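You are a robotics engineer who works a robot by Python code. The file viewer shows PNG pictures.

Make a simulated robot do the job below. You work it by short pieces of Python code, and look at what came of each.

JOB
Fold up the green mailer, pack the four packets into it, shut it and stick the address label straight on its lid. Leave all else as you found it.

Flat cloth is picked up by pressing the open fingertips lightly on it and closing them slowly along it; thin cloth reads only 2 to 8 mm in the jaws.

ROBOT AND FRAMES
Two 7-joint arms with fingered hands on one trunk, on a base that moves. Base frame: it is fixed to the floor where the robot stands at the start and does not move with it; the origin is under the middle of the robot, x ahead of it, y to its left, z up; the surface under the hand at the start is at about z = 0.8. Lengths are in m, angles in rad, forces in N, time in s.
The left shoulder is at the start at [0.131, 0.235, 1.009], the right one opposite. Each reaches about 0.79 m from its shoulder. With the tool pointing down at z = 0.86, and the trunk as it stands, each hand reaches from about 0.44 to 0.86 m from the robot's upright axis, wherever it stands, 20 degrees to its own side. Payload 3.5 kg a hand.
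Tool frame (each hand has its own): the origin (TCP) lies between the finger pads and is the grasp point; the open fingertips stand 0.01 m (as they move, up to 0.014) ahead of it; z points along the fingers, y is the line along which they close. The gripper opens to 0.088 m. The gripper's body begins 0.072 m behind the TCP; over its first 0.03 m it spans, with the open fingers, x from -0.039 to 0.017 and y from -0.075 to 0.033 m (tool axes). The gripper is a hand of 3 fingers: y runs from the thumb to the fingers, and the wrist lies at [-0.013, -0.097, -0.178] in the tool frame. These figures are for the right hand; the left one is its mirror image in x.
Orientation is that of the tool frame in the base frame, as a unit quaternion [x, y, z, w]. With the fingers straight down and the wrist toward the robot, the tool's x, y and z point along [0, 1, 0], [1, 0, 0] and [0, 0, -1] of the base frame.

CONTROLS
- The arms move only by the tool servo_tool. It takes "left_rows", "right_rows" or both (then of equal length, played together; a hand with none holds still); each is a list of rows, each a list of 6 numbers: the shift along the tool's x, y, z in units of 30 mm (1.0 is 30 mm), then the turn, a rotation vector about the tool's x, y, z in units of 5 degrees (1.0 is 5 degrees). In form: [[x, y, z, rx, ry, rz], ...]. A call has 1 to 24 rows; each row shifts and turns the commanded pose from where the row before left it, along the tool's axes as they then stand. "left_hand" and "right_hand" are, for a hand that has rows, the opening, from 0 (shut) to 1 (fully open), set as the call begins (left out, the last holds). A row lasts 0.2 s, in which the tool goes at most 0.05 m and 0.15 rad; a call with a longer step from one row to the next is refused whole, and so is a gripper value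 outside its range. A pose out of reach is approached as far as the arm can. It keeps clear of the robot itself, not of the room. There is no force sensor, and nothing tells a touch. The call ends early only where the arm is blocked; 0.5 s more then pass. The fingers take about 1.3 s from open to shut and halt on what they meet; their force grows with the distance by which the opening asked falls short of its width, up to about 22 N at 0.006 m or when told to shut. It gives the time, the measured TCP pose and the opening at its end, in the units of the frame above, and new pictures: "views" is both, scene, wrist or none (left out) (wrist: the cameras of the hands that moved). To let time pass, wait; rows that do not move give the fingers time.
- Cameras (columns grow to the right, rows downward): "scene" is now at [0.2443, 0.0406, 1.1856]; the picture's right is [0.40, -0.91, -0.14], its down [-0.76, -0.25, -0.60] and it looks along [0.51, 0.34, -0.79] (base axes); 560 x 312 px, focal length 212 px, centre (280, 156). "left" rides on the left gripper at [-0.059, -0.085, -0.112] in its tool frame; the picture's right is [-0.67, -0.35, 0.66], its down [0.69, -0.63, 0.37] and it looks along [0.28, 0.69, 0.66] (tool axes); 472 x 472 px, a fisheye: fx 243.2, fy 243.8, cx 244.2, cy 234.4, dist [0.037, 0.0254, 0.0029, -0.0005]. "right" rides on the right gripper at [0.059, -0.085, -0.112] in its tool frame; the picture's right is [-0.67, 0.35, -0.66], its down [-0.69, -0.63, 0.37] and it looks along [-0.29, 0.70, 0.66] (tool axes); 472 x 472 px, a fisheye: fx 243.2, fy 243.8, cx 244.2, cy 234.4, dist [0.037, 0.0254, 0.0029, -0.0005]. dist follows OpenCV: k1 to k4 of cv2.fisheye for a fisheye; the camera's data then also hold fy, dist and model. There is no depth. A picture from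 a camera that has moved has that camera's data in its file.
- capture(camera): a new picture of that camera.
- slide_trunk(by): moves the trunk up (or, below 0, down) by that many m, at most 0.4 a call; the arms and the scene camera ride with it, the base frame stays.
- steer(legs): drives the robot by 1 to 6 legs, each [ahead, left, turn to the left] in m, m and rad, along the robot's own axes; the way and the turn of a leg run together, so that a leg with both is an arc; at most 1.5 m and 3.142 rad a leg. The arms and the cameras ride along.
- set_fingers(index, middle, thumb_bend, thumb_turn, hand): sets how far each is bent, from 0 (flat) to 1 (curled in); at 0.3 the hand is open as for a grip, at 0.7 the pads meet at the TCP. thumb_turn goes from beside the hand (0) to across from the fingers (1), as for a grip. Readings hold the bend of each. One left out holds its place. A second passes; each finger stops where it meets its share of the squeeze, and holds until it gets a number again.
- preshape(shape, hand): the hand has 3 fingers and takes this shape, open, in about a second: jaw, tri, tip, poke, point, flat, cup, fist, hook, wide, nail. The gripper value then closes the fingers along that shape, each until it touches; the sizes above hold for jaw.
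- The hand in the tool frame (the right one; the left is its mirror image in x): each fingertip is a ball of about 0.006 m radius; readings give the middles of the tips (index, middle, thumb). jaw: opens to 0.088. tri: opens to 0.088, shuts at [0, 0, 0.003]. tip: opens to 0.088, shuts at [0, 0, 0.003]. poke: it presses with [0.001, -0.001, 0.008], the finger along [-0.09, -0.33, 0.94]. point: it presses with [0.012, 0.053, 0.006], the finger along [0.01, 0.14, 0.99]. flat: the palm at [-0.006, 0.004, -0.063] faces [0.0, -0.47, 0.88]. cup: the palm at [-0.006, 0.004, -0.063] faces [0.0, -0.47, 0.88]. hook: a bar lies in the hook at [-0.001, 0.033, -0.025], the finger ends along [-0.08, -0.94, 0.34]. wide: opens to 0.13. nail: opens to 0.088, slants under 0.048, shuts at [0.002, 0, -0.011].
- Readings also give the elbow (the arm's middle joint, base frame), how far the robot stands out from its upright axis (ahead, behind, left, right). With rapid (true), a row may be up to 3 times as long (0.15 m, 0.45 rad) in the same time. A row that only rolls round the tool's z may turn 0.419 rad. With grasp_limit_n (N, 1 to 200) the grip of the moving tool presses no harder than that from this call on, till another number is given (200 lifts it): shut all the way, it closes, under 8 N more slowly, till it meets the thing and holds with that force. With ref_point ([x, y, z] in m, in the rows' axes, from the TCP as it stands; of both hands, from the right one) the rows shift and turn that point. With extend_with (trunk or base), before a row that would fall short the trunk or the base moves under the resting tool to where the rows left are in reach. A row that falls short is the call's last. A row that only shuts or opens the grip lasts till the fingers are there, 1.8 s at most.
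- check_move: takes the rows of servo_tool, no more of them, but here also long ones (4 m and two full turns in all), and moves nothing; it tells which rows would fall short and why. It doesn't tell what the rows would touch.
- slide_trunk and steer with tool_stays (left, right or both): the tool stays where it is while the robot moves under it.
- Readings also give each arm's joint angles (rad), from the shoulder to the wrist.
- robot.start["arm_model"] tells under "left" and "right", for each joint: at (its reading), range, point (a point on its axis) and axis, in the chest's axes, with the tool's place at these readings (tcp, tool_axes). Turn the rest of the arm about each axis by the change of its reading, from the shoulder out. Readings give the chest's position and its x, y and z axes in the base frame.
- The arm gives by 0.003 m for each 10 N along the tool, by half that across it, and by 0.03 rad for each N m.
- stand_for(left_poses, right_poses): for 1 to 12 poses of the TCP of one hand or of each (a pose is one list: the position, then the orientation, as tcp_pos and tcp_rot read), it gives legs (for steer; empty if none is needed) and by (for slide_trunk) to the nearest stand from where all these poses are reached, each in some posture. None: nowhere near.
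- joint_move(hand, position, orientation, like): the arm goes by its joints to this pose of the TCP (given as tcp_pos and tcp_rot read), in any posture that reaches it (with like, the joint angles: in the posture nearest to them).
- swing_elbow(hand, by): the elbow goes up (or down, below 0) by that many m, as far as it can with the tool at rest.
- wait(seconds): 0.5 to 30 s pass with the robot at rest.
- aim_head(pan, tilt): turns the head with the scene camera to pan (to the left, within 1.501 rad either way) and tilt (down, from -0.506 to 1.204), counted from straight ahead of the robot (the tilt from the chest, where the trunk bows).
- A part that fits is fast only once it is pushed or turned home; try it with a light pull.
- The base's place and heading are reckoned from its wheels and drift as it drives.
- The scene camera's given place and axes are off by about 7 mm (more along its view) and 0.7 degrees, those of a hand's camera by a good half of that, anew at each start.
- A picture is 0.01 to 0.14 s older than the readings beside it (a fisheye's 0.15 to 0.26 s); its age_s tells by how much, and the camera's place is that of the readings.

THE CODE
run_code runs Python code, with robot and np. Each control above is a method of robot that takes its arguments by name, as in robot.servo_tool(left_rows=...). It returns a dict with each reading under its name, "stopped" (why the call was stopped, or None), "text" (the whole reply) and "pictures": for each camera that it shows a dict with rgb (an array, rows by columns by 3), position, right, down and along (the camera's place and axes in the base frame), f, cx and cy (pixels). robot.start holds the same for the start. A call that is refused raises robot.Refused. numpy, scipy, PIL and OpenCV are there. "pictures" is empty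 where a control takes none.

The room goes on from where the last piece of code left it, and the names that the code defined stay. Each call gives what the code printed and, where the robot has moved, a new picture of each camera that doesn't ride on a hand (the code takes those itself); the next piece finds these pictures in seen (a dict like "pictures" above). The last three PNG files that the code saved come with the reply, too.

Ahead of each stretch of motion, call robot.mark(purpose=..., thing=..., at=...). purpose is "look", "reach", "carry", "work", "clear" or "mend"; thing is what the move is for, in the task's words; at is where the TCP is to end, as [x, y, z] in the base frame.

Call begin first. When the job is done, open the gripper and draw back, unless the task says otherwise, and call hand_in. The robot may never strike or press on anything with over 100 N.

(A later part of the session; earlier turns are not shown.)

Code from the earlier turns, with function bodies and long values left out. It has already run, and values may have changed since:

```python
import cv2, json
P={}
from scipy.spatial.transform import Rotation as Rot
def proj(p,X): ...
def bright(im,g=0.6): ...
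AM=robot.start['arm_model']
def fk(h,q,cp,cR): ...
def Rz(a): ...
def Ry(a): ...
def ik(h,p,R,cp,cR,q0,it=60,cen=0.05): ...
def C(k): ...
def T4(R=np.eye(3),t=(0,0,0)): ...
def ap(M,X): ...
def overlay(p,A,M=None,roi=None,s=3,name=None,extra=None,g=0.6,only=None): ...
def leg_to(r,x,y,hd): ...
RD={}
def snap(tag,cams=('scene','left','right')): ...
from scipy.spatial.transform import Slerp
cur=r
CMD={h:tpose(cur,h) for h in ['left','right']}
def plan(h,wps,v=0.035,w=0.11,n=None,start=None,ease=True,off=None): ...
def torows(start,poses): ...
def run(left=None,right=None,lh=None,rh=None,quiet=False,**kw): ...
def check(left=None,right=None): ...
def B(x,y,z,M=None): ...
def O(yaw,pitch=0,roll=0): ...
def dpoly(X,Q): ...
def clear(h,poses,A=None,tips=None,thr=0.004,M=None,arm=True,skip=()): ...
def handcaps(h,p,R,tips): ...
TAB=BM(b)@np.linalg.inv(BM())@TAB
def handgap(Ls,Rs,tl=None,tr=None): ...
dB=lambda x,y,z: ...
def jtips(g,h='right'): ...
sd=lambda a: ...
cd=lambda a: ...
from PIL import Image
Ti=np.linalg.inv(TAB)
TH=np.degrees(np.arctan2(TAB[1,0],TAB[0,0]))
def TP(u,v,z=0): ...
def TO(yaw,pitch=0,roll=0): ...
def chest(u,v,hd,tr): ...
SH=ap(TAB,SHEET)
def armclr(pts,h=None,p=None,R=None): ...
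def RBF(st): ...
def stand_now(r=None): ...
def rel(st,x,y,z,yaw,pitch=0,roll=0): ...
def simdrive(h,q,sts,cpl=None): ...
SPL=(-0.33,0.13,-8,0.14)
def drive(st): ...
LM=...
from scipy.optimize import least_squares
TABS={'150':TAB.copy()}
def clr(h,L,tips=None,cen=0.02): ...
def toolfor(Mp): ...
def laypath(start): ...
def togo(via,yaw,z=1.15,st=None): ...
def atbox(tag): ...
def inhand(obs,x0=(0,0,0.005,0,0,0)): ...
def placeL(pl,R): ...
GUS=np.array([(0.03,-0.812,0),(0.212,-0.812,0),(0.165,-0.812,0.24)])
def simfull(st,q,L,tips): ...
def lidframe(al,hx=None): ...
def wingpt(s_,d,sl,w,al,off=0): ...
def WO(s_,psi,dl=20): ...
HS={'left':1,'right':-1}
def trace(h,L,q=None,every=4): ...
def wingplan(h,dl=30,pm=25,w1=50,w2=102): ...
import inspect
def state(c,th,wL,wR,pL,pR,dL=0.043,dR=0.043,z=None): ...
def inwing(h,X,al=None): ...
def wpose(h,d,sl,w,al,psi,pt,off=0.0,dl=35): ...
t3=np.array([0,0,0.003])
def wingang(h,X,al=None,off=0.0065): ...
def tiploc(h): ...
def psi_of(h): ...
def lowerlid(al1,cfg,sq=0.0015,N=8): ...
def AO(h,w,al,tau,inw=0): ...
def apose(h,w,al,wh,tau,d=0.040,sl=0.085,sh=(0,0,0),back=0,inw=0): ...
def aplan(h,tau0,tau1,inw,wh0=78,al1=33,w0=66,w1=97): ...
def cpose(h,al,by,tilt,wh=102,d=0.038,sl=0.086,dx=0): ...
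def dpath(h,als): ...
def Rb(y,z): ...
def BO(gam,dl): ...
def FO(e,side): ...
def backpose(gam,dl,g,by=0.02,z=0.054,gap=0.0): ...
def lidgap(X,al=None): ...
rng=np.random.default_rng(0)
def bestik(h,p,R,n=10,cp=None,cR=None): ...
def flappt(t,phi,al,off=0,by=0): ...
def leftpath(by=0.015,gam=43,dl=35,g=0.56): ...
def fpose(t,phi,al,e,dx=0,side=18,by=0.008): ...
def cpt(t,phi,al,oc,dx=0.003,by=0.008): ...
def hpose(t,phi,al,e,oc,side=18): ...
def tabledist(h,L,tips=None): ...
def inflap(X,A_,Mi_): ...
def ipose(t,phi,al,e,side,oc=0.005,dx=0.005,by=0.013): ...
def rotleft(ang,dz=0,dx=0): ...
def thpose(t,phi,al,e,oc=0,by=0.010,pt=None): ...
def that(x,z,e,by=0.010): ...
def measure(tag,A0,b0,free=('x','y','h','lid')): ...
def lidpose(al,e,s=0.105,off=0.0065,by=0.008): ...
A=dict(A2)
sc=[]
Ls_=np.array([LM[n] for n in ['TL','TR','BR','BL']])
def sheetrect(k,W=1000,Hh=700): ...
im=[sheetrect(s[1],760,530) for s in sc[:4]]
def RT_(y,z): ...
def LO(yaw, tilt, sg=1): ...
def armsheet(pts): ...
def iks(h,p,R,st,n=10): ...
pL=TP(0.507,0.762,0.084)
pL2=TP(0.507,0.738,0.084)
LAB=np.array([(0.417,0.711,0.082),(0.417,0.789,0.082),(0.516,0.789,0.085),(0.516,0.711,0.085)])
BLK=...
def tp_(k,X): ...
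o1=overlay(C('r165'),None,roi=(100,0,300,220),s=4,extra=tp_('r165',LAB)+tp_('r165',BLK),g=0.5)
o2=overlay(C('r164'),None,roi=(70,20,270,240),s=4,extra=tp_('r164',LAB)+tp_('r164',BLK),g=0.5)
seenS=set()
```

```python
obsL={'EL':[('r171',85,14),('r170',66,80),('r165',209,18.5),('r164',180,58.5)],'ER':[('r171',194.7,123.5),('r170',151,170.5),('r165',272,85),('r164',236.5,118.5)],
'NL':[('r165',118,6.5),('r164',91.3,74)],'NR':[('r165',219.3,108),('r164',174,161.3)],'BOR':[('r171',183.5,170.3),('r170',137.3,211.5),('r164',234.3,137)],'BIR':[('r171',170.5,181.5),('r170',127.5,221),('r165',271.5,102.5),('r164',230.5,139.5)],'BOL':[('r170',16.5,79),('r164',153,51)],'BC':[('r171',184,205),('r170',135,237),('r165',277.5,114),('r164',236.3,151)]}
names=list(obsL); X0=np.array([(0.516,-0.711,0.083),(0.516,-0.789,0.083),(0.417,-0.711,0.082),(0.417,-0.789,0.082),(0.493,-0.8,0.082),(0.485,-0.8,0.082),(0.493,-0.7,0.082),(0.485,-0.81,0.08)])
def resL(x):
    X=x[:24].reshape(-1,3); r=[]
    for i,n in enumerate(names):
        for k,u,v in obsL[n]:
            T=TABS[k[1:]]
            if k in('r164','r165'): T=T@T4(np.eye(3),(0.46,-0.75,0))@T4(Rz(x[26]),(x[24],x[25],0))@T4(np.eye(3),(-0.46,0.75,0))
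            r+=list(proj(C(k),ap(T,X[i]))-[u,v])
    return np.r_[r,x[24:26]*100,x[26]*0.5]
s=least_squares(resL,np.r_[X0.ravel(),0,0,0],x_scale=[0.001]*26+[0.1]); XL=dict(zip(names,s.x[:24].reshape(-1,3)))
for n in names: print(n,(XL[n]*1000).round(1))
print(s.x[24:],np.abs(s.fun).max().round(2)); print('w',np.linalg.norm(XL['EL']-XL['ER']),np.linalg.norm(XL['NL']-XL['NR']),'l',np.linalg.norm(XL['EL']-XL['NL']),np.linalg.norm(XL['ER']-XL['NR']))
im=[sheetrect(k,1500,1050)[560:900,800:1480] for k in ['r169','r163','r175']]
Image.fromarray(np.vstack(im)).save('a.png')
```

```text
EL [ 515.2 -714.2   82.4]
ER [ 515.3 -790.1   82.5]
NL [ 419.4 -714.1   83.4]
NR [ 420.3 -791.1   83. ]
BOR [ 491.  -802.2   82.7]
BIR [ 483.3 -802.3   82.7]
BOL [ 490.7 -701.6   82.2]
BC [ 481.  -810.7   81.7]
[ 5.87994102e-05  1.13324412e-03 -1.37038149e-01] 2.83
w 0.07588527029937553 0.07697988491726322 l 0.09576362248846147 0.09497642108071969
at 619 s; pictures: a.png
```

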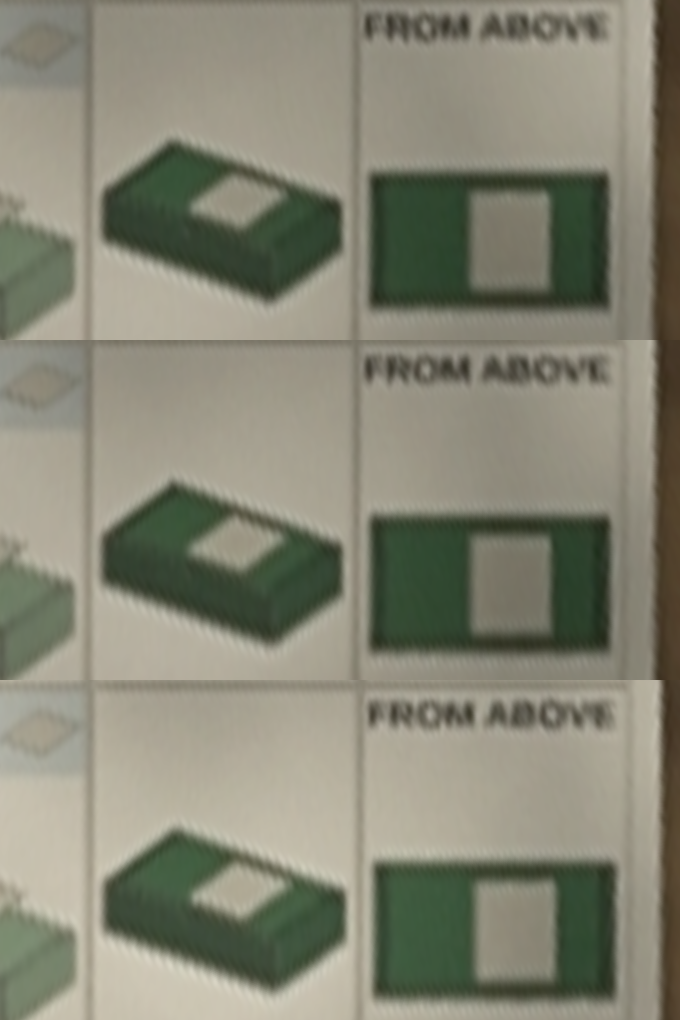

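```python
def LO(yaw,tilt,roll=0):
    R=RT_((0,0,-1),(sd(yaw)*cd(tilt),cd(yaw)*cd(tilt),-sd(tilt))); return R@Rz(-roll)
Rg=LO(8,8,15); print((Ti[:3,:3]@Rg).round(2))
pL=TP(0.5055,0.760,0.0828)-Rg@t3
def hand_u(p,R,g):
    out={}
    for a,b_,r_,n in handcaps('right',p,R,jtips(g)):
        T=ap(Ti,np.linspace(a,b_,10))
        d=np.linalg.norm(np.maximum(np.maximum(np.array([0.364,-0.811,0])-T,T-np.array([0.483,-0.693,0.082])),0),axis=1).min()-r_
        e=np.linalg.norm(np.maximum(np.maximum(np.array([0.483,-0.802,0.079])-T,T-np.array([0.491,-0.70,0.083])),0),axis=1).min()-r_
        o=out.get(n,(9,9,9,9)); out[n]=tuple(round(float(x),4) for x in (min(o[0],d),min(o[1],e),min(o[2],0.595-T[:,0].max()-r_),min(o[3],T[:,2].min()-r_)))
    return out
print('block,bar,wall,table'); print(hand_u(pL,Rg,0.35)); print(hand_u(pL,Rg,0.0))
for st in [(-0.295,0.92,40,0.145),(-0.295,0.95,50,0.145),(-0.295,0.98,55,0.145),(-0.295,1.0,62,0.145)]: print(st,iks('right',pL,Rg,st))
def PO(roll,tilt=0,yaw=0): return Rb((0,0,-1),(sd(yaw)*cd(tilt),cd(yaw)*cd(tilt),-sd(tilt)))@Rz(-roll)
for st in [SPL[:3]+(0.145,),(-0.31,0.2,0,0.145),(-0.31,0.25,10,0.145),(-0.31,0.3,20,0.145)]:
    print(st,iks('right',B(0.022,-0.027,0.119),PO(38),st),'\n    left',iks('left',B(-0.04,-0.019,0.072),O(-65,25),st)[:2])
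print(cur['right_joint angles'],cur['left_joint angles'])
```

```text
[[ 0.96  0.24  0.14]
 [-0.1  -0.17  0.98]
 [ 0.26 -0.96 -0.14]]
block,bar,wall,table
{'wrist': (0.062, 0.0695, 0.0954, 0.1186), 'cam': (0.1134, 0.115, 0.0508, 0.1759), 'palm': (0.0085, 0.0186, 0.0735, 0.0523), 'f0': (0.0218, 0.0208, 0.0723, 0.051), 'tip0': (0.0255, 0.0224, 0.0735, 0.0528), 'f1': (0.0053, 0.018, 0.0864, 0.0402), 'tip1': (0.0114, 0.0157, 0.0869, 0.042), 'tbase': (0.022, 0.0195, 0.0841, 0.1008), 'tip2': (0.0211, 0.0161, 0.0881, 0.0972)}
{'wrist': (0.062, 0.0695, 0.0954, 0.1186), 'cam': (0.1134, 0.115, 0.0508, 0.1759), 'palm': (0.0085, 0.0186, 0.0735, 0.0523), 'f0': (0.0202, 0.0141, 0.0753, 0.0602), 'tip0': (0.0225, 0.0145, 0.0771, 0.065), 'f1': (0.0041, 0.0124, 0.0885, 0.0495), 'tip1': (0.0091, 0.0022, 0.0903, 0.0513), 'tbase': (0.0174, 0.0138, 0.0825, 0.0959), 'tip2': (0.0153, 0.0075, 0.0845, 0.0828)}
(-0.295, 0.92, 40, 0.145) [(0.53, [1.3, 0.9, -1.7, 0.6, -0.4, 0.7, -1.9], 0.078), (0.52, [1.0, 0.8, -0.7, 0.6, 2.1, -1.0, 2.0], 0.079)]
(-0.295, 0.95, 50, 0.145) [(0.81, [1.2, 1.2, -1.7, 0.8, -0.3, 0.6, -1.8], 0.112), (0.71, [0.8, 1.1, -0.7, 0.8, 2.2, -0.8, 2.1], 0.117), (0.29, [1.4, 1.1, -2.3, 0.8, -2.4, -0.6, 1.2], 0.098)]
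(-0.295, 0.98, 55, 0.145) [(0.86, [0.9, 1.2, -1.1, 0.9, -1.0, 0.6, -1.4], 0.129), (0.78, [0.7, 1.1, -0.6, 0.9, 2.1, -0.8, 2.2], 0.129), (0.31, [1.4, 1.2, -2.3, 0.9, -2.4, -0.6, 1.2], 0.108)]
(-0.295, 1.0, 62, 0.145) [(0.95, [0.9, 1.4, -1.3, 1.0, -0.5, 0.5, -1.6], 0.13), (0.37, [1.3, 1.4, -2.2, 1.0, -2.4, -0.5, 1.1], 0.114), (0.32, [0.7, 1.4, -1.0, 1.0, 2.5, -0.6, 2.0], 0.133)]
(-0.33, 0.13, -8, 0.145) [(0.55, [0.4, 0.3, -0.3, 2.0, 1.0, -1.2, 2.4], 0.112), (0.52, [1.5, 0.9, -1.9, 2.0, -0.2, -0.6, -1.8], 0.097), (0.17, [0.6, 0.7, -0.8, 2.0, -2.7, 0.8, -0.8], 0.098)] 
    left [(0.63, [1.5, 0.9, -1.9, 1.9, 1.0, 0.1, 0.3], 0.369), (0.63, [1.2, 1.0, -1.5, 1.9, -1.3, 0.2, 2.4], 0.369)]
(-0.31, 0.2, 0, 0.145) [(0.41, [0.2, 0.0, -0.3, 2.1, 0.8, -1.3, 2.4], 0.112), (0.37, [1.4, 0.9, -1.8, 2.1, 0.0, -0.9, -1.9], 0.07)] 
    left [(0.65, [0.5, 0.3, -0.3, 1.9, 1.8, -1.5, -0.4], 0.369), (0.62, [1.6, 0.9, -1.9, 1.9, 0.6, 0.3, 0.6], 0.369)]
(-0.31, 0.25, 10, 0.145) [(0.33, [0.1, -0.1, -0.2, 2.2, 0.6, -1.3, 2.4], 0.112), (0.3, [1.5, 0.9, -2.0, 2.2, 0.1, -1.2, -1.6], 0.041), (0.24, [1.4, 1.0, -1.8, 2.2, 2.6, 1.1, 0.7], 0.038)] 
    left [(0.8, [0.7, 0.6, -0.7, 1.7, 2.0, -1.2, -0.7], 0.369), (0.79, [1.0, 0.8, -1.1, 1.7, -1.4, 0.8, 1.8], 0.369)]
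(-0.31, 0.3, 20, 0.145) [(0.27, [0.0, -0.1, -0.2, 2.2, 0.5, -1.3, 2.4], 0.11), (0.25, [1.5, 0.9, -1.9, 2.3, 0.2, -1.4, -1.5], 0.009), (0.24, [1.2, 1.0, -1.6, 2.3, 2.6, 1.3, 0.6], 0.004)] 
    left [(0.99, [1.3, 0.7, -1.4, 1.5, -0.8, 0.8, 1.4], 0.369), (0.7, [0.8, 0.5, -0.7, 1.5, 2.2, -1.4, -0.7], 0.369)]
[0.517, 0.218, -0.686, 2.203, 0.513, -2.072, 1.424] [1.4, 0.571, -1.487, 1.103, 2.323, -0.787, 1.337]
at 619 s; pictures: none, as the robot has not moved
```

```python
SPK2=(-0.295,0.95,50,0.145); SN=stand_now()
Rrel=RBF(SPK2)[:3,:3].T@LO(8,15,15)
def travelR(st,x=0.50,y=-0.26,z=1.19): M=RBF(st); return ap(M,(x,y,z)),M[:3,:3]@Rrel
tR=travelR(SN); p0,R0_=CMD['right']
LRt=plan('right',[(p0+np.array([0,0,0.08])+dB(0,-0.04,0),Slerp([0,1],Rot.from_matrix([R0_,tR[1]]))([0.25]).as_matrix()[0]),tR],v=0.038,w=0.135)
print(len(LRt),np.degrees(Rot.from_matrix(R0_.T@tR[1]).magnitude())); qT=trace('right',LRt,every=4); clr('right',LRt); check(right=LRt)
pl,Rl=CMD['left']; tL=rel(SN,0.40,0.28,1.04,-75,30)
LLt=plan('left',[(pl+dB(0.006,0.012,0.04),Rl),tL],v=0.03,w=0.12); print(len(LLt)); qL=trace('left',LLt,every=4); clear('left',LLt,A,thr=0.01); check(left=LLt)
print('drive',simdrive('right',qT,[SN,SPK2]),simdrive('left',qL,[SN,SPK2]))
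t2=travelR(SPK2); pre=(pL-Rg[:,2]*0.065+np.array([0,0,0.0]),Rg)
Lp=plan('right',[(TP(0.44,0.83,0.27),LO(8,14,15)),(TP(0.495,0.845,0.135),LO(8,10,15)),pre,(pL,Rg)],start=t2,v=0.035); print(len(Lp),(ap(Ti,t2[0])).round(3))
qP=simfull(SPK2,qT,Lp,jtips(0.4))
Lu=plan('right',[(pL+TP(-0.01,0,0.045)-TP(0,0,0),LO(8,8,28)),(TP(0.44,0.77,0.28),LO(8,12,20)),t2],start=(pL,Rg),v=0.035); qT2=simfull(SPK2,qP,Lu,jtips(0))
SPL2=(-0.33,0.13,-8,0.145); print('back',simdrive('right',qT2,[SPK2,SPL2]),simdrive('left',qL,[SPK2,SPL2]))
Lq=plan('right',[(B(0.022,-0.04,0.2),PO(25)),(B(0.022,-0.027,0.119),PO(38))],start=travelR(SPL2),v=0.035); simfull(SPL2,qT2,Lq,jtips(0))
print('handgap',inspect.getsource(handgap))
```

```text
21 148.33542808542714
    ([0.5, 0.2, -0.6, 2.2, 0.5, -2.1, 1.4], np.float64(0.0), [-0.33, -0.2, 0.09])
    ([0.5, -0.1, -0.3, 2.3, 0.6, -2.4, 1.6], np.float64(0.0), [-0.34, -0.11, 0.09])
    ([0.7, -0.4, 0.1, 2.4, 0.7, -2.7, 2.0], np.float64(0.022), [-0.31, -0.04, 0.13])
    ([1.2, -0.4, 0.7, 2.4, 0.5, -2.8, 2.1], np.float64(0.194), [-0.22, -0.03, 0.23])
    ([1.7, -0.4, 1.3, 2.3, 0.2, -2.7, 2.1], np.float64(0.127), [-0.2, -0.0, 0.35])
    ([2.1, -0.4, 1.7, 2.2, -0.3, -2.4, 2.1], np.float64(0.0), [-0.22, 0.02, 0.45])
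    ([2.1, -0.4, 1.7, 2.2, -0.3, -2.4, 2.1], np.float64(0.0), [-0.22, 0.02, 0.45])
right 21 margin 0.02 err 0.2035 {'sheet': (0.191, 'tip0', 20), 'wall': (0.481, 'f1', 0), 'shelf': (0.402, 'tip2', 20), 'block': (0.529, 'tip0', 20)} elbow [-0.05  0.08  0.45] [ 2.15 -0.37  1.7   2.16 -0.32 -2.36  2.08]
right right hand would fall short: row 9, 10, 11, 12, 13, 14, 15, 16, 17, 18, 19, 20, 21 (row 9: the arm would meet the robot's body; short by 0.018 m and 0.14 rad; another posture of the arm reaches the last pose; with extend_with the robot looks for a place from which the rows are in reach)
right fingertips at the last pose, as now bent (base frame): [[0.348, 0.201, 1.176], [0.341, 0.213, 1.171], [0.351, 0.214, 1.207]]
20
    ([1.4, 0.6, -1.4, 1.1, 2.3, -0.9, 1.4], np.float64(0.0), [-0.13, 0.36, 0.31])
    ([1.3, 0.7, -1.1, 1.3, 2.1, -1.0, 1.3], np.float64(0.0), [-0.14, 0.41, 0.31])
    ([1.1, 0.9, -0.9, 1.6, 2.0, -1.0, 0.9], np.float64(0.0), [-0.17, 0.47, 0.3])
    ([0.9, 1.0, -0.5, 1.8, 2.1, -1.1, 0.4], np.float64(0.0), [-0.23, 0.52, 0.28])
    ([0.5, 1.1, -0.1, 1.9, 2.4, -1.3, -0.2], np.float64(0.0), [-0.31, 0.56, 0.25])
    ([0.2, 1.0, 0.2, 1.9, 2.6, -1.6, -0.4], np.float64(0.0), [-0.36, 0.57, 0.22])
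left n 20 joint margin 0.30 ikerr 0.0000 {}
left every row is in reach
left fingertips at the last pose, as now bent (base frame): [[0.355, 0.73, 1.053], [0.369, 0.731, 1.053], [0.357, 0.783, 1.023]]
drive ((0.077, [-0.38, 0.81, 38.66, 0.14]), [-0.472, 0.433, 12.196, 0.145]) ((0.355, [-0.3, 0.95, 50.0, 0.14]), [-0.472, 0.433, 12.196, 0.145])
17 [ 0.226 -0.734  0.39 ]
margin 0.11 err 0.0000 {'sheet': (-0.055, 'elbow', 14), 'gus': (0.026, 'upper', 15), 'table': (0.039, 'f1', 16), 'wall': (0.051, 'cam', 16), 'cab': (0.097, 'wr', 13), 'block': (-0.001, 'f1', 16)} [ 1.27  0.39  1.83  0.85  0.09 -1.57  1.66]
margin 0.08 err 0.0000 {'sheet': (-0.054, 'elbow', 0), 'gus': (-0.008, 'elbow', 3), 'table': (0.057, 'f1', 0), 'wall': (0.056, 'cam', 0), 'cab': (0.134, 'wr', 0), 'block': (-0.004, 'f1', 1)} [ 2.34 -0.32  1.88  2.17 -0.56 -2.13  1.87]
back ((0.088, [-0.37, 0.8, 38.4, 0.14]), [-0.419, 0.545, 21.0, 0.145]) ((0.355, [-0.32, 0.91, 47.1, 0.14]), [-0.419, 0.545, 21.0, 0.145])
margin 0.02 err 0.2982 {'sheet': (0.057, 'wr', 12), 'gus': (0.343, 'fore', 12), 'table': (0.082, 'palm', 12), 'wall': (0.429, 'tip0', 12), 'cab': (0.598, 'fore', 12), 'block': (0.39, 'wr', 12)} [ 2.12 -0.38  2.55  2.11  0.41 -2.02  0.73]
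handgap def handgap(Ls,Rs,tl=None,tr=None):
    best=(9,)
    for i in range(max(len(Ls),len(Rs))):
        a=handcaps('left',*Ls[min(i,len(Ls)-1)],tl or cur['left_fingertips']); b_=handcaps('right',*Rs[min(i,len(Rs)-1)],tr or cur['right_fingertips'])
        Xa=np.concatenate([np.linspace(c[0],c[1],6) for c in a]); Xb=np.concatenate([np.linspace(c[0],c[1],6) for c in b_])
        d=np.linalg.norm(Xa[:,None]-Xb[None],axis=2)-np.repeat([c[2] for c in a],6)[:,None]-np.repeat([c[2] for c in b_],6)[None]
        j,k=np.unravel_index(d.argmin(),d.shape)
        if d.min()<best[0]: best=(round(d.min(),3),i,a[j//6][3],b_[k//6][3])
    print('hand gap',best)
at 619 s; pictures: scene
```

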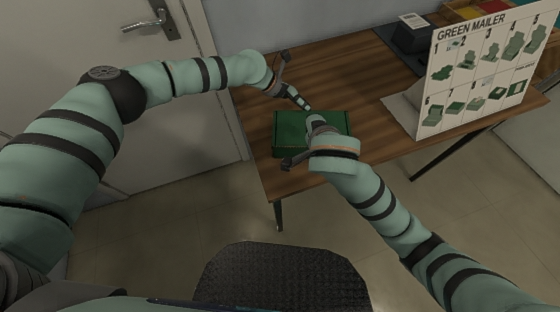

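```python
import inspect
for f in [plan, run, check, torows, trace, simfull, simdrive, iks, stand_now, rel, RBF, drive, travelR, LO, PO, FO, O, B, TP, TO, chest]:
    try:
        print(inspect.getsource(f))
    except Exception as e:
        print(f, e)
```

```text
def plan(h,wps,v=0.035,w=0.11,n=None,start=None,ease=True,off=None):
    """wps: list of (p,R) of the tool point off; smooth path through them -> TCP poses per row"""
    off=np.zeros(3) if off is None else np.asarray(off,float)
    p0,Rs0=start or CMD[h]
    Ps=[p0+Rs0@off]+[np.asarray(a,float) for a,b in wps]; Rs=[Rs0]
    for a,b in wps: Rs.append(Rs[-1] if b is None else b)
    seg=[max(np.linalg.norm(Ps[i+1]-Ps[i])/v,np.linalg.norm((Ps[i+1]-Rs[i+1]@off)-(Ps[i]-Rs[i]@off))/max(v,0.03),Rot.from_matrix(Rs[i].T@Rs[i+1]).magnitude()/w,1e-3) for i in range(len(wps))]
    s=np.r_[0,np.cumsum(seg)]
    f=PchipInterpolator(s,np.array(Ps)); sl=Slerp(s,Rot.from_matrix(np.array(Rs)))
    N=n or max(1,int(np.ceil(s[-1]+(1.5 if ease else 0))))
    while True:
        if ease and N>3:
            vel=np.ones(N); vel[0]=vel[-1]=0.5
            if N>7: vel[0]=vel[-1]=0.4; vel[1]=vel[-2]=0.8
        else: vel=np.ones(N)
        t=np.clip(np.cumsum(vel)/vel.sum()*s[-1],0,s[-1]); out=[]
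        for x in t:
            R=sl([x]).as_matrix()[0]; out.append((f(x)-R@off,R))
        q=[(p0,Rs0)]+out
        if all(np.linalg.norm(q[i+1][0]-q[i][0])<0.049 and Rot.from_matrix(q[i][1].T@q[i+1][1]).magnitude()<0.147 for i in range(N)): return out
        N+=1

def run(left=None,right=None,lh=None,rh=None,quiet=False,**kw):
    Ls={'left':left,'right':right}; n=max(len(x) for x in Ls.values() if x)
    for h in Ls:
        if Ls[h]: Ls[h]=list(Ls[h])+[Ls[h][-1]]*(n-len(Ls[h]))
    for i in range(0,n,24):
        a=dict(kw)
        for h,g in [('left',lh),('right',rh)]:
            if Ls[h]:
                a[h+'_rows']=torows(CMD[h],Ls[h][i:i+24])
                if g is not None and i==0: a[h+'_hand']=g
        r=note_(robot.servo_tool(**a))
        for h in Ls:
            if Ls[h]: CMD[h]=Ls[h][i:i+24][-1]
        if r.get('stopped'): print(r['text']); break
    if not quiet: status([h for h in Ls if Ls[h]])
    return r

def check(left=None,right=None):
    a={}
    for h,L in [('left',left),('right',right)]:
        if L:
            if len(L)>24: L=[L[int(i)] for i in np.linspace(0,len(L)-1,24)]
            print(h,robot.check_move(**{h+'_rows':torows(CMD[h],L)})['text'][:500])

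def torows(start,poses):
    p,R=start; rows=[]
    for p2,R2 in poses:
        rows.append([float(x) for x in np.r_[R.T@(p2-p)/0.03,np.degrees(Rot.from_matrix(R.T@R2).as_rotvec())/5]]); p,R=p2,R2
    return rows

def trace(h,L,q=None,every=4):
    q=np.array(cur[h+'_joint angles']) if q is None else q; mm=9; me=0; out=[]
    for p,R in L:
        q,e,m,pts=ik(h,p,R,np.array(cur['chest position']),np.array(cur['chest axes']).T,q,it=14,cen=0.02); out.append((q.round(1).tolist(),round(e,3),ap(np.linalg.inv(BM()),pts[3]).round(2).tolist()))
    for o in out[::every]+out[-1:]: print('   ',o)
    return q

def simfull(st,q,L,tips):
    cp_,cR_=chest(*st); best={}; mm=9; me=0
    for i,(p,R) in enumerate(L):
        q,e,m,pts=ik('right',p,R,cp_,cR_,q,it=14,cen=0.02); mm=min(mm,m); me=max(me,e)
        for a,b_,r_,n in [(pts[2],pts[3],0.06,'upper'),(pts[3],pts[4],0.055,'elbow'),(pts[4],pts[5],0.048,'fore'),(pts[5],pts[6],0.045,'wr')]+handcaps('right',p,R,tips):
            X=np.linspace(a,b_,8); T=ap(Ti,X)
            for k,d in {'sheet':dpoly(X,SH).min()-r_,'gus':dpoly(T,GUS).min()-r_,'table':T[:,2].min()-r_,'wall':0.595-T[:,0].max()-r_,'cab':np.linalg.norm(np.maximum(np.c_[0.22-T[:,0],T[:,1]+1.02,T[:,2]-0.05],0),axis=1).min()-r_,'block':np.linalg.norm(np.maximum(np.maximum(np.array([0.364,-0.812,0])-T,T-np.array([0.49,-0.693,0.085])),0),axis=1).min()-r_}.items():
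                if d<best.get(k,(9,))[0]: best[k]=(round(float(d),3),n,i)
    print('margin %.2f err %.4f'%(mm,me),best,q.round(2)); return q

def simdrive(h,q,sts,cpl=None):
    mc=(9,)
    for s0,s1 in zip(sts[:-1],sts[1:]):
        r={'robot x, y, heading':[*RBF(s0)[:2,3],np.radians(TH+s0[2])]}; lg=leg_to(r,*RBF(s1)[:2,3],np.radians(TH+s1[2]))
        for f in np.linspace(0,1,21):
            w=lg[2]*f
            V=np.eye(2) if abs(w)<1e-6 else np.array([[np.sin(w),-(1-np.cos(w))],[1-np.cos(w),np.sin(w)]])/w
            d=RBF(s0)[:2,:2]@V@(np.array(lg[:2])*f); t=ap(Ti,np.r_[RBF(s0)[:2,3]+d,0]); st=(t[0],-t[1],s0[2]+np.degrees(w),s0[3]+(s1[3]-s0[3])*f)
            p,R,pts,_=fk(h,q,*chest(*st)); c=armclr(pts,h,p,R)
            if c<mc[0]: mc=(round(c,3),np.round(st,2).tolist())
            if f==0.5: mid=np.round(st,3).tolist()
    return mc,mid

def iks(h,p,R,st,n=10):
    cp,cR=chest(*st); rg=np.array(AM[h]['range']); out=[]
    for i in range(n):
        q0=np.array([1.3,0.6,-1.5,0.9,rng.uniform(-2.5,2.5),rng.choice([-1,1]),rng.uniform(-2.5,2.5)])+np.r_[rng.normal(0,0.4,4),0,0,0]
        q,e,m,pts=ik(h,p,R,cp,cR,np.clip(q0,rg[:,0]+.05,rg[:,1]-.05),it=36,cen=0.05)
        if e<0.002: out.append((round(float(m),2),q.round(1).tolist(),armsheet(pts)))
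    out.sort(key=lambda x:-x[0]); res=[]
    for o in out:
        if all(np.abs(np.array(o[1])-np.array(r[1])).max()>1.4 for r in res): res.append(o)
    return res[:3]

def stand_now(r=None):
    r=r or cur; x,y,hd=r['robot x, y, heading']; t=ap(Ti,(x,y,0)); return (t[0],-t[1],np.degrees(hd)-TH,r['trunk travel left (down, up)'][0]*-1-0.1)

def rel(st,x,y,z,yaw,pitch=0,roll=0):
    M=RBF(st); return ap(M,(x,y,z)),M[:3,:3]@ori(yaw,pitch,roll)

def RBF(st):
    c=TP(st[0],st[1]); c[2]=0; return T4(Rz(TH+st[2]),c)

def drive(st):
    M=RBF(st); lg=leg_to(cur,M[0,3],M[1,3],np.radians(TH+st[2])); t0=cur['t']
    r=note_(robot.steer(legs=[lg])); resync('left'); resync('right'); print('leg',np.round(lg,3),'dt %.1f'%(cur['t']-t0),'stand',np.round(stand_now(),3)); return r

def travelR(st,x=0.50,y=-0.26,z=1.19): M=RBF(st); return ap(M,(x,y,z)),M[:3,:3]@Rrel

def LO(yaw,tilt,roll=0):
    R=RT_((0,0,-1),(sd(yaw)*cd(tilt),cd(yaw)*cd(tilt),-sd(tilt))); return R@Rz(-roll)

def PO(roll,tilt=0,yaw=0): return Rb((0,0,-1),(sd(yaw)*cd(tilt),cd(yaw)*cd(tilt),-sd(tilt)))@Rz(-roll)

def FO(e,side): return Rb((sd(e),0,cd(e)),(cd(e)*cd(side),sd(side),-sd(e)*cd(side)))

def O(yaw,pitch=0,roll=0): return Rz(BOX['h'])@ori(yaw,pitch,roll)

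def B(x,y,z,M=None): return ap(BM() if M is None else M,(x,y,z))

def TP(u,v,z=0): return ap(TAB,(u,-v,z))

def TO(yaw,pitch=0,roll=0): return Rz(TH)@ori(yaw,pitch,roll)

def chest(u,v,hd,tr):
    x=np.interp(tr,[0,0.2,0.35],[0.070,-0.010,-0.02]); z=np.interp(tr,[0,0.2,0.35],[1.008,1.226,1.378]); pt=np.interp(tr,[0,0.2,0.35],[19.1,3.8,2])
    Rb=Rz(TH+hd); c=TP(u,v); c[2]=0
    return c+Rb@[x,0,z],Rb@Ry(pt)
at 619 s; pictures: none, as the robot has not moved
```

```python
snap('206')
from PIL import Image
Image.fromarray(P['scene206']['rgb'] if 'scene206' in P else C('scene206')['rgb']).resize((1120,624),Image.LANCZOS).save('a.png')
print([k for k in P.keys()][-6:])
```

```text
Traceback (most recent call last):
  File "code419", line 3, in <module>
    Image.fromarray(P['scene206']['rgb'] if 'scene206' in P else C('scene206')['rgb']).resize((1120,624),Image.LANCZOS).save('a.png')
                                                                 ~^^^^^^^^^^^^
  File "code11", line 7, in C
    def C(k): return calp(P[k],CAL[CAMOF(k)])
                          ~^^^
KeyError: 'scene206'
at 619 s; pictures: none, as the robot has not moved
```

```python
Image.fromarray(P['s206']['rgb']).resize((1120,624),Image.LANCZOS).save('a.png')
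Image.fromarray(np.hstack([P['l206']['rgb'],P['r206']['rgb']])).save('b.png')
print(cur['text'][:2500])
print(LM)
```

```text
t: 618.8
left_tcp_pos: [0.4607, 0.4179, 0.8795]
left_tcp_rot: [0.524, 0.657, -0.542, 0.012]
left_gripper_width: 0.0498
left_shape: jaw
left_bend: [0.48, 0.48, 0.47, 1.0]
left_fingertips: [[-0.0052, 0.0302, 0.0029], [0.0099, 0.0296, 0.0031], [0.0008, -0.0305, 0.003]]
left_joint angles: [1.4, 0.571, -1.487, 1.103, 2.323, -0.787, 1.337]
left_elbow: [0.32, 0.7845, 1.1129]
right_tcp_pos: [0.332, 0.4389, 0.9157]
right_tcp_rot: [0.738, 0.663, 0.082, 0.091]
right_gripper_width: 0.0194
right_shape: fingers
right_bend: [0.61, 0.6, 0.57, 0.99]
right_fingertips: [[0.0055, 0.0162, 0.0032], [-0.0086, 0.0168, 0.0022], [0.0038, -0.0179, 0.0023]]
right_joint angles: [0.517, 0.218, -0.686, 2.203, 0.513, -2.072, 1.424]
right_elbow: [0.0402, 0.2593, 0.8976]
right joints allow a turn about the tool's z of: [0.524, -5.585]
trunk travel left (down, up): [-0.245, 0.21]
robot x, y, heading: [-0.0902, 0.5678, -0.207]
stands out: [0.63, 0.249, 0.373, 0.346]
chest position: [-0.0816, 0.5654, 1.1686]
chest axes: [[0.9703, -0.2097, -0.1204], [0.2112, 0.9774, -0.0002], [0.1177, -0.0253, 0.9927]]
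head pan, tilt: [0.099, 0.949]
{'TL': array([ 0.17381889, -0.477629  ,  0.2666774 ]), 'TR': array([ 0.1813896 , -0.89802777,  0.26855648]), 'BL': array([ 0.02181472, -0.4811531 ,  0.00608075]), 'BR': array([ 0.03102427, -0.90269117,  0.00691237]), 'tFL': array([ 0.0004924 ,  0.00130267, -0.0003696 ]), 'tFR': array([ 0.   , -1.015,  0.   ]), 'tBL': array([0.59012934, 0.0028984 , 0.00223002])}
at 619 s; pictures: a.png, b.png
```

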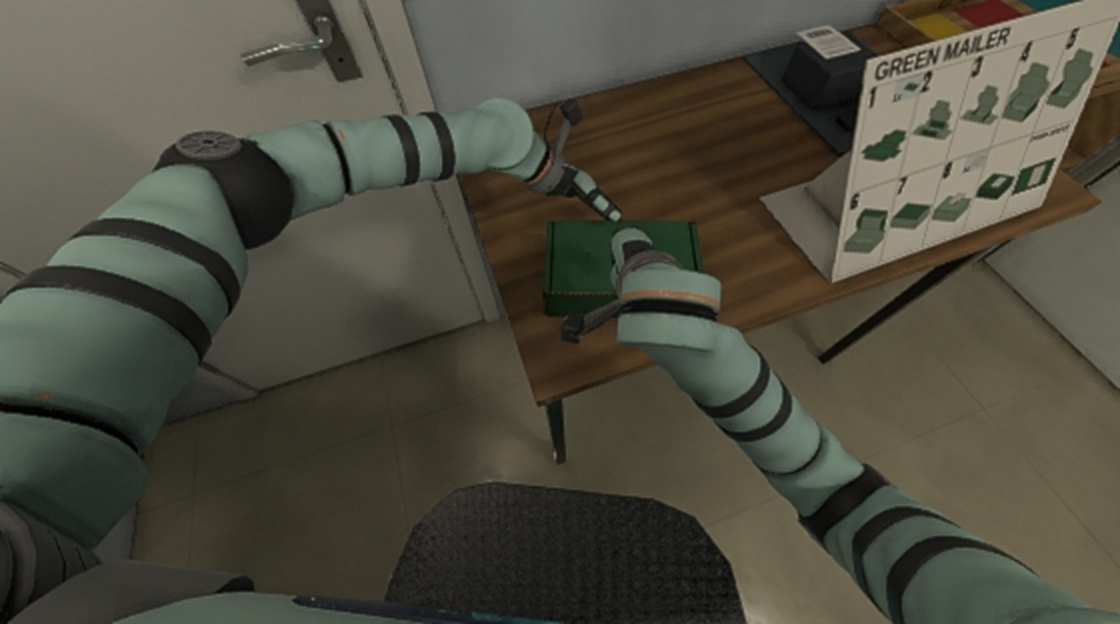

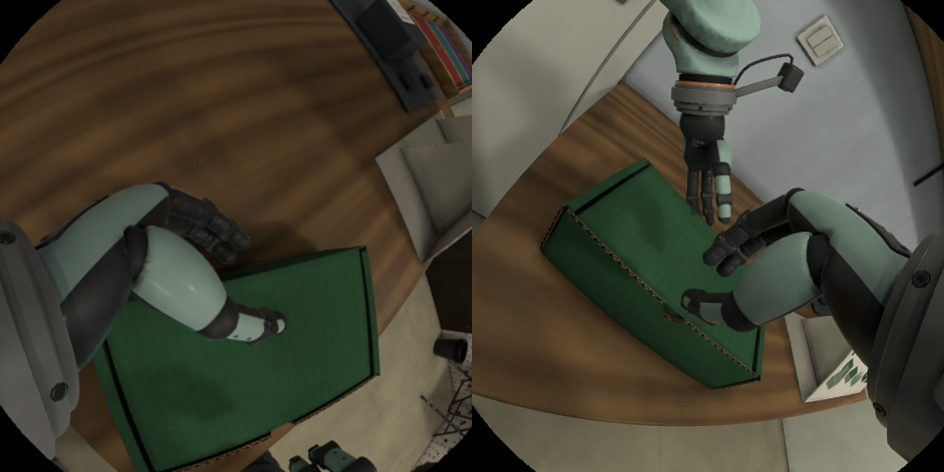

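```python
cpn=np.array(cur['chest position']); cRn=np.array(cur['chest axes']).T
print(iks('right',*travelR(SN),SN,n=16))
Rg=LO(8,8,15); pL=TP(0.5055,0.760,0.0828)-Rg@t3
print(iks('right',pL,Rg,SPK2,n=16))
Mi_=np.linalg.inv(RBF(SPK2)); print('pick rel',ap(Mi_,pL).round(3),(Mi_[:3,:3]@Rg).round(2))
q0=np.array(cur['right_joint angles']); qP,e,m,pts=ik('right',pL,Rg,*chest(*SPK2),[0.8,1.1,-0.7,0.8,2.2,-0.8,2.1],cen=0.02); print(qP.round(2),e,m)
Mn=np.linalg.inv(RBF(SN))
for f in np.linspace(0,1,11):
    q=q0+(qP-q0)*f; p,R,pts,_=fk('right',q,cpn,cRn); print(round(f,1),q.round(2),ap(Mn,p).round(3),'z',(Mn[:3,:3]@R[:,2]).round(2),'y',(Mn[:3,:3]@R[:,1]).round(2),'elb',ap(Mn,pts[3]).round(2))
```

```text
[(0.38, [1.1, 1.5, -0.4, 2.1, -2.2, 1.7, -0.3], 0.305), (0.37, [1.3, 1.6, -0.6, 2.1, 2.0, -1.5, -2.5], 0.305)]
[(0.81, [1.2, 1.2, -1.7, 0.8, -0.3, 0.6, -1.8], 0.111), (0.8, [0.8, 1.0, -0.4, 0.8, 1.9, -0.9, 2.2], 0.113), (0.8, [1.0, 0.4, 1.3, 0.8, 0.6, -1.6, 2.0], -0.026)]
pick rel [ 0.658 -0.493  0.883] [[ 0.54  0.02  0.84]
 [-0.8  -0.29  0.52]
 [ 0.26 -0.96 -0.14]]
[ 0.76  1.02 -0.47  0.83  1.96 -0.91  2.19] 5.377208539117512e-16 0.796173699469961
0.0 [ 0.52  0.22 -0.69  2.2   0.51 -2.07  1.42] [ 0.436 -0.042  0.917] z [ 0.25  0.02 -0.97] y [0.96 0.1  0.25] elb [ 0.19 -0.27  0.9 ]
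0.1 [ 0.54  0.3  -0.66  2.07  0.66 -1.96  1.5 ] [ 0.45  -0.048  0.871] z [ 0.09  0.09 -0.99] y [0.99 0.05 0.1 ] elb [ 0.2  -0.3   0.91]
0.2 [ 0.57  0.38 -0.64  1.93  0.8  -1.84  1.58] [ 0.463 -0.065  0.831] z [-0.06  0.18 -0.98] y [ 1.   -0.04 -0.06] elb [ 0.21 -0.32  0.92]
0.3 [ 0.59  0.46 -0.62  1.79  0.95 -1.72  1.65] [ 0.478 -0.091  0.801] z [-0.17  0.3  -0.94] y [ 0.96 -0.17 -0.22] elb [ 0.21 -0.34  0.93]
0.4 [ 0.61  0.54 -0.6   1.65  1.09 -1.61  1.73] [ 0.496 -0.123  0.782] z [-0.22  0.45 -0.87] y [ 0.88 -0.3  -0.38] elb [ 0.22 -0.36  0.94]
0.5 [ 0.64  0.62 -0.58  1.52  1.24 -1.49  1.81] [ 0.519 -0.161  0.775] z [-0.19  0.6  -0.78] y [ 0.74 -0.43 -0.51] elb [ 0.22 -0.38  0.96]
0.6 [ 0.66  0.7  -0.55  1.38  1.38 -1.37  1.88] [ 0.547 -0.207  0.778] z [-0.07  0.74 -0.67] y [ 0.58 -0.52 -0.63] elb [ 0.23 -0.4   0.98]
0.7 [ 0.69  0.78 -0.53  1.24  1.53 -1.26  1.96] [ 0.58  -0.262  0.793] z [ 0.13  0.82 -0.55] y [ 0.39 -0.55 -0.74] elb [ 0.23 -0.42  1.  ]
0.8 [ 0.71  0.86 -0.51  1.11  1.67 -1.14  2.04] [ 0.612 -0.328  0.818] z [ 0.37  0.82 -0.42] y [ 0.22 -0.52 -0.82] elb [ 0.23 -0.44  1.02]
0.9 [ 0.74  0.94 -0.49  0.97  1.82 -1.02  2.12] [ 0.64  -0.407  0.853] z [ 0.63  0.72 -0.28] y [ 0.09 -0.43 -0.9 ] elb [ 0.23 -0.45  1.04]
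1.0 [ 0.76  1.02 -0.47  0.83  1.96 -0.91  2.19] [ 0.657 -0.497  0.898] z [ 0.85  0.52 -0.12] y [ 0.04 -0.29 -0.96] elb [ 0.23 -0.47  1.06]
at 619 s; pictures: none, as the robot has not moved
```

```python
def simq(h,st,q,L,cen=0.02,cc=None):
    cp_,cR_=cc or chest(*st); mm=9; me=0; cl=9
    for p,R in L:
        q,e,m,pts=ik(h,p,R,cp_,cR_,q,it=12,cen=cen); mm=min(mm,m); me=max(me,e); cl=min(cl,armclr(pts,h,p,R))
    return q,round(mm,2),round(me,4),round(cl,3)
p0,R0_=CMD['right']
Rgrel=Mi_[:3,:3]@Rg; R0rel=Mn[:3,:3]@R0_
print(np.degrees(Rot.from_matrix(R0rel.T@Rgrel).as_rotvec()))
import time; t0=time.time()
res=[]
for (x,y,z) in [(0.58,-0.33,1.17),(0.58,-0.42,1.17),(0.52,-0.42,1.17)]:
  for f in (0.4,0.6,0.8):
    Rt=Slerp([0,1],Rot.from_matrix([R0rel,Rgrel]))([f]).as_matrix()[0]
    for up in (0,25):
        Rt2=Ry(-up)@Rt
        M=RBF(SN); pt,RtW=ap(M,(x,y,z)),M[:3,:3]@Rt2
        L=plan('right',[(p0+[0,0,0.04],R0_),(pt,RtW)],v=0.045,w=0.14)
        q,mm,me,cl=simq('right',SN,q0,L,cc=(cpn,cRn))
        print((x,y,z),f,up,len(L),q.round(1),mm,me,cl,simdrive('right',q,[SN,SPK2])[0][0],round(time.time()-t0))
```

```text
[ 15.41233906  87.25653487 121.06779191]
(0.58, -0.33, 1.17) 0.4 0 14 [ 1.5  0.   1.1  1.7  0.5 -2.6  1.2] 0.02 0.0145 0.138 0.05 0
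(0.58, -0.33, 1.17) 0.4 25 14 [ 0.9  0.3  0.5  2.   1.1 -2.   1.5] 0.14 0.0 0.151 -0.04 0
(0.58, -0.33, 1.17) 0.6 0 14 [ 1.6 -0.   1.3  1.7  0.4 -2.5  1.5] 0.02 0.0615 0.137 0.072 1
(0.58, -0.33, 1.17) 0.6 25 14 [ 0.9  0.2  0.7  2.   1.1 -2.1  1.9] 0.14 0.0 0.142 -0.054 1
(0.58, -0.33, 1.17) 0.8 0 18 [ 1.8 -0.1  1.5  1.8  0.2 -2.5  1.8] 0.02 0.1104 0.135 0.065 1
(0.58, -0.33, 1.17) 0.8 25 18 [ 1.   0.1  0.8  2.   1.1 -2.2  2.3] 0.13 0.0 0.129 -0.048 1
(0.58, -0.42, 1.17) 0.4 0 18 [ 1.6  0.2  1.3  1.5  0.4 -2.5  0.9] 0.02 0.0313 0.152 0.046 1
(0.58, -0.42, 1.17) 0.4 25 18 [ 0.9  0.5  0.7  1.8  1.2 -1.9  1.3] 0.12 0.0 0.164 -0.02 2
(0.58, -0.42, 1.17) 0.6 0 17 [ 1.7  0.2  1.4  1.5  0.2 -2.4  1.3] 0.02 0.0662 0.15 0.066 2
(0.58, -0.42, 1.17) 0.6 25 18 [ 0.9  0.4  0.8  1.8  1.3 -2.   1.8] 0.12 0.0 0.156 -0.03 2
(0.58, -0.42, 1.17) 0.8 0 18 [ 1.8  0.2  1.6  1.6  0.1 -2.4  1.7] 0.02 0.1063 0.151 0.065 2
(0.58, -0.42, 1.17) 0.8 25 18 [ 0.9  0.3  0.9  1.8  1.3 -2.2  2.2] 0.12 0.0 0.149 -0.038 2
(0.52, -0.42, 1.17) 0.4 0 17 [ 1.8  0.2  1.5  1.8  0.2 -2.5  0.7] 0.02 0.0881 0.179 0.092 3
(0.52, -0.42, 1.17) 0.4 25 17 [ 0.8  0.5  0.8  2.   1.4 -2.2  1.4] 0.06 0.0 0.192 -0.002 3
(0.52, -0.42, 1.17) 0.6 0 17 [ 1.8  0.2  1.6  1.8  0.1 -2.5  1.1] 0.02 0.1239 0.179 0.084 3
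(0.52, -0.42, 1.17) 0.6 25 17 [ 0.8  0.5  0.8  2.   1.5 -2.2  2. ] 0.02 0.0242 0.185 0.015 3
(0.52, -0.42, 1.17) 0.8 0 18 [ 1.9  0.2  1.7  1.8 -0.1 -2.5  1.4] 0.02 0.1595 0.183 0.065 4
(0.52, -0.42, 1.17) 0.8 25 18 [ 0.7  0.5  0.8  2.   1.6 -2.1  2.5] 0.02 0.0197 0.181 0.035 4
at 619 s; pictures: none, as the robot has not moved
```

```python
from scipy.optimize import minimize
rgR=np.array(AM['right']['range'])
def drivests(s0,s1,n=13):
    r={'robot x, y, heading':[*RBF(s0)[:2,3],np.radians(TH+s0[2])]}; lg=leg_to(r,*RBF(s1)[:2,3],np.radians(TH+s1[2])); out=[]
    for f in np.linspace(0,1,n):
        w=lg[2]*f
        V=np.eye(2) if abs(w)<1e-6 else np.array([[np.sin(w),-(1-np.cos(w))],[1-np.cos(w),np.sin(w)]])/w
        d=RBF(s0)[:2,:2]@V@(np.array(lg[:2])*f); t=ap(Ti,np.r_[RBF(s0)[:2,3]+d,0]); out.append((t[0],-t[1],s0[2]+np.degrees(w),s0[3]))
    return out
DS=drivests(SN,SPK2); print(np.round(DS,2)); CS=[chest(*s) for s in DS]
def dclr(q,CS=CS):
    out=[]
    for c in CS:
        p,R,pts,_=fk('right',q,*c); out.append(armclr(pts,'right',p,R))
    return np.array(out)
def cost(q):
    m=np.minimum(q-rgR[:,0],rgR[:,1]-q)
    W=np.array([1.5,1.5,1,1.2,.7,.7,.5])
    return np.sum((W*(q-q0))**2)*0.5+np.sum((W*(q-qP))**2)+4000*np.sum(np.maximum(0.10-dclr(q),0)**2)+50*np.sum(np.maximum(0.6-m,0)**2)
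for qs in ([1.3,1.3,-0.6,1.5,2.0,-1.2,2.2],[0.3,1.2,-0.3,1.6,1.6,-1.3,1.9],[1.5,1.0,-1.0,1.4,1.6,-1.3,1.9]):
    s=minimize(cost,qs,method='BFGS',options={'maxiter':25}); q=s.x; p,R,pts,_=fk('right',q,cpn,cRn)
    print(round(s.fun,2),q.round(2),dclr(q).min().round(3),ap(Mn,p).round(3),'z',(Mn[:3,:3]@R[:,2]).round(2),'y',(Mn[:3,:3]@R[:,1]).round(2),'elb',ap(Mn,pts[3]).round(2))
```

```text
[[-2.900e-01 -8.000e-02 -2.561e+01  1.400e-01]
 [-3.500e-01 -1.000e-02 -1.931e+01  1.400e-01]
 [-3.900e-01  7.000e-02 -1.301e+01  1.400e-01]
 [-4.300e-01  1.600e-01 -6.710e+00  1.400e-01]
 [-4.500e-01  2.500e-01 -4.100e-01  1.400e-01]
 [-4.700e-01  3.400e-01  5.900e+00  1.400e-01]
 [-4.700e-01  4.300e-01  1.220e+01  1.400e-01]
 [-4.700e-01  5.300e-01  1.850e+01  1.400e-01]
 [-4.500e-01  6.200e-01  2.480e+01  1.400e-01]
 [-4.300e-01  7.100e-01  3.110e+01  1.400e-01]
 [-3.900e-01  7.900e-01  3.740e+01  1.400e-01]
 [-3.500e-01  8.700e-01  4.370e+01  1.400e-01]
 [-3.000e-01  9.500e-01  5.000e+01  1.400e-01]]
3.28 [ 0.88  1.23 -0.08  1.32  1.48 -1.3   1.94] 0.099 [ 0.641 -0.489  1.183] z [ 0.69  0.58 -0.44] y [ 0.52 -0.81 -0.27] elb [ 0.21 -0.5   1.13]
3.92 [ 0.37  1.23 -0.31  0.84  1.13 -1.74  2.02] 0.098 [ 0.295 -0.772  0.821] z [-0.24 -0.01 -0.97] y [-0.33 -0.94  0.09] elb [ 0.13 -0.52  1.07]
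3.29 [ 0.9   1.24 -0.11  1.31  1.48 -1.29  1.93] 0.099 [ 0.643 -0.487  1.18 ] z [ 0.68  0.58 -0.45] y [ 0.52 -0.81 -0.26] elb [ 0.21 -0.5   1.14]
at 619 s; pictures: none, as the robot has not moved
```

```python
qT=np.array([0.88,1.23,-0.08,1.32,1.48,-1.3,1.94])
for f in np.linspace(0,1,11):
    q=q0+(qT-q0)*f; p,R,pts,_=fk('right',q,cpn,cRn); print(round(f,1),q.round(2),ap(Mn,p).round(3),'z',(Mn[:3,:3]@R[:,2]).round(2),'elb',ap(Mn,pts[3]).round(2),round(armclr(pts,'right',p,R),3))
print(ap(Mn,SH).round(3)); print('left',ap(Mn,CMD['left'][0]).round(3), ap(Mn,B(0,0,0.066)).round(3))
print([k for k in P if k[0]=='s'][:20])
```

```text
0.0 [ 0.52  0.22 -0.69  2.2   0.51 -2.07  1.42] [ 0.436 -0.042  0.917] z [ 0.25  0.02 -0.97] elb [ 0.19 -0.27  0.9 ] 0.305
0.1 [ 0.55  0.32 -0.63  2.11  0.61 -1.99  1.48] [ 0.466 -0.072  0.897] z [ 0.19  0.04 -0.98] elb [ 0.2  -0.3   0.91] 0.276
0.2 [ 0.59  0.42 -0.56  2.03  0.71 -1.92  1.53] [ 0.496 -0.109  0.886] z [ 0.14  0.07 -0.99] elb [ 0.21 -0.33  0.93] 0.232
0.3 [ 0.63  0.52 -0.5   1.94  0.8  -1.84  1.58] [ 0.525 -0.151  0.885] z [ 0.11  0.12 -0.99] elb [ 0.22 -0.36  0.95] 0.176
0.4 [ 0.66  0.62 -0.44  1.85  0.9  -1.76  1.63] [ 0.554 -0.196  0.895] z [ 0.1   0.19 -0.98] elb [ 0.23 -0.38  0.97] 0.115
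0.5 [ 0.7   0.72 -0.38  1.76  1.   -1.69  1.68] [ 0.581 -0.244  0.915] z [ 0.13  0.28 -0.95] elb [ 0.24 -0.41  0.99] 0.052
0.6 [ 0.73  0.83 -0.32  1.67  1.09 -1.61  1.73] [ 0.605 -0.293  0.947] z [ 0.2   0.36 -0.91] elb [ 0.24 -0.43  1.02] -0.007
0.7 [ 0.77  0.93 -0.26  1.58  1.19 -1.53  1.79] [ 0.625 -0.342  0.991] z [ 0.3   0.45 -0.84] elb [ 0.24 -0.45  1.05] 0.008
0.8 [ 0.81  1.03 -0.2   1.5   1.29 -1.45  1.84] [ 0.639 -0.392  1.045] z [ 0.42  0.52 -0.75] elb [ 0.23 -0.47  1.07] 0.05
0.9 [ 0.84  1.13 -0.14  1.41  1.38 -1.38  1.89] [ 0.645 -0.442  1.109] z [ 0.56  0.56 -0.61] elb [ 0.22 -0.48  1.1 ] 0.101
1.0 [ 0.88  1.23 -0.08  1.32  1.48 -1.3   1.94] [ 0.64  -0.491  1.182] z [ 0.69  0.58 -0.44] elb [ 0.21 -0.5   1.13] 0.168
[[ 0.529 -0.372  0.806]
 [ 0.72  -0.749  0.807]
 [ 0.853 -0.679  1.069]
 [ 0.665 -0.304  1.067]]
left [ 0.571 -0.033  0.88 ] [ 0.506 -0.046  0.868]
['s0', 's1', 's2', 's3', 's4', 's5', 's6', 's8', 's9', 's10', 's11', 's12', 's13', 's14', 's15', 's16', 's17', 's18', 's19', 's20']
at 619 s; pictures: none, as the robot has not moved
```

```python
pT,RT,_,_=fk('right',qT,cpn,cRn)
MS=RBF(SN); sl=Slerp([0,1],Rot.from_matrix([R0_,RT]))
for wp in ([((0.47,-0.08,0.99),0.08),((0.55,-0.24,1.13),0.42)],[((0.46,-0.10,0.98),0.08),((0.54,-0.27,1.11),0.4)]):
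    L=plan('right',[(ap(MS,a),sl([f]).as_matrix()[0]) for a,f in wp]+[(pT,RT)],v=0.042,w=0.12)
    print(len(L),simq('right',SN,q0,L,cc=(cpn,cRn))); trace('right',L,every=3); check(right=L)
Image.fromarray(P['s0']['rgb']).resize((1120,624),Image.LANCZOS).save('a.png')
Image.fromarray(P['s3']['rgb']).resize((1120,624),Image.LANCZOS).save('b.png')
Image.fromarray(P['s2']['rgb']).resize((1120,624),Image.LANCZOS).save('c.png')
print(len(LLt)); print(np.round([ap(Mn,p) for p,R in LLt],3))
```

```text
17 (array([ 1.08238425,  0.63742199,  0.66737808,  1.33388984,  0.99449538,
       -1.88897919,  1.69822727]), np.float64(0.27), np.float64(0.0), 0.127)
    ([0.5, 0.2, -0.6, 2.2, 0.5, -2.1, 1.4], np.float64(0.0), [-0.32, -0.2, 0.1])
    ([0.7, 0.1, -0.2, 2.2, 0.8, -2.3, 1.4], np.float64(0.0), [-0.29, -0.17, 0.12])
    ([0.9, 0.1, 0.2, 2.2, 1.1, -2.5, 1.6], np.float64(0.0), [-0.23, -0.18, 0.17])
    ([0.9, 0.4, 0.4, 2.0, 1.2, -2.3, 1.7], np.float64(0.0), [-0.23, -0.26, 0.2])
    ([1.0, 0.6, 0.5, 1.7, 1.2, -2.1, 1.7], np.float64(0.0), [-0.23, -0.31, 0.23])
    ([1.0, 0.7, 0.6, 1.4, 1.1, -1.9, 1.8], np.float64(0.0), [-0.23, -0.34, 0.26])
    ([1.0, 0.7, 0.6, 1.3, 1.1, -1.8, 1.8], np.float64(0.0), [-0.23, -0.34, 0.27])
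right every row is in reach
right fingertips at the last pose, as now bent (base frame): [[0.446, -0.058, 1.18], [0.438, -0.059, 1.169], [0.432, -0.028, 1.188]]
18 (array([ 1.02243774,  0.72309261,  0.55202984,  1.33013776,  1.09026037,
       -1.82195099,  1.76419905]), np.float64(0.2), np.float64(0.0), 0.119)
    ([0.5, 0.2, -0.6, 2.2, 0.5, -2.1, 1.4], np.float64(0.0), [-0.33, -0.2, 0.1])
    ([0.6, 0.2, -0.2, 2.3, 0.8, -2.3, 1.4], np.float64(0.0), [-0.31, -0.2, 0.11])
    ([0.7, 0.3, 0.1, 2.2, 1.2, -2.4, 1.6], np.float64(0.0), [-0.26, -0.24, 0.15])
    ([0.8, 0.6, 0.3, 2.0, 1.3, -2.2, 1.7], np.float64(0.0), [-0.26, -0.31, 0.19])
    ([0.9, 0.7, 0.4, 1.7, 1.3, -2.0, 1.7], np.float64(0.0), [-0.26, -0.35, 0.23])
    ([0.9, 0.8, 0.4, 1.5, 1.2, -1.8, 1.8], np.float64(0.0), [-0.26, -0.36, 0.26])
    ([1.0, 0.8, 0.4, 1.3, 1.2, -1.7, 1.8], np.float64(0.0), [-0.25, -0.36, 0.27])
right every row is in reach
right fingertips at the last pose, as now bent (base frame): [[0.446, -0.058, 1.181], [0.438, -0.058, 1.169], [0.432, -0.028, 1.189]]
20
[[ 5.730e-01 -2.900e-02  8.930e-01]
 [ 5.760e-01 -2.200e-02  9.170e-01]
 [ 5.740e-01 -1.200e-02  9.310e-01]
 [ 5.720e-01 -1.000e-03  9.440e-01]
 [ 5.680e-01  1.100e-02  9.560e-01]
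 [ 5.640e-01  2.300e-02  9.670e-01]
 [ 5.600e-01  3.700e-02  9.770e-01]
 [ 5.540e-01  5.200e-02  9.870e-01]
 [ 5.470e-01  6.700e-02  9.960e-01]
 [ 5.390e-01  8.400e-02  1.004e+00]
 [ 5.300e-01  1.010e-01  1.011e+00]
 [ 5.200e-01  1.190e-01  1.018e+00]
 [ 5.090e-01  1.390e-01  1.023e+00]
 [ 4.960e-01  1.590e-01  1.028e+00]
 [ 4.810e-01  1.800e-01  1.032e+00]
 [ 4.650e-01  2.020e-01  1.036e+00]
 [ 4.470e-01  2.260e-01  1.038e+00]
 [ 4.270e-01  2.500e-01  1.039e+00]
 [ 4.090e-01  2.700e-01  1.040e+00]
 [ 4.000e-01  2.800e-01  1.040e+00]]
at 619 s; pictures: scene, a.png, b.png, c.png
```

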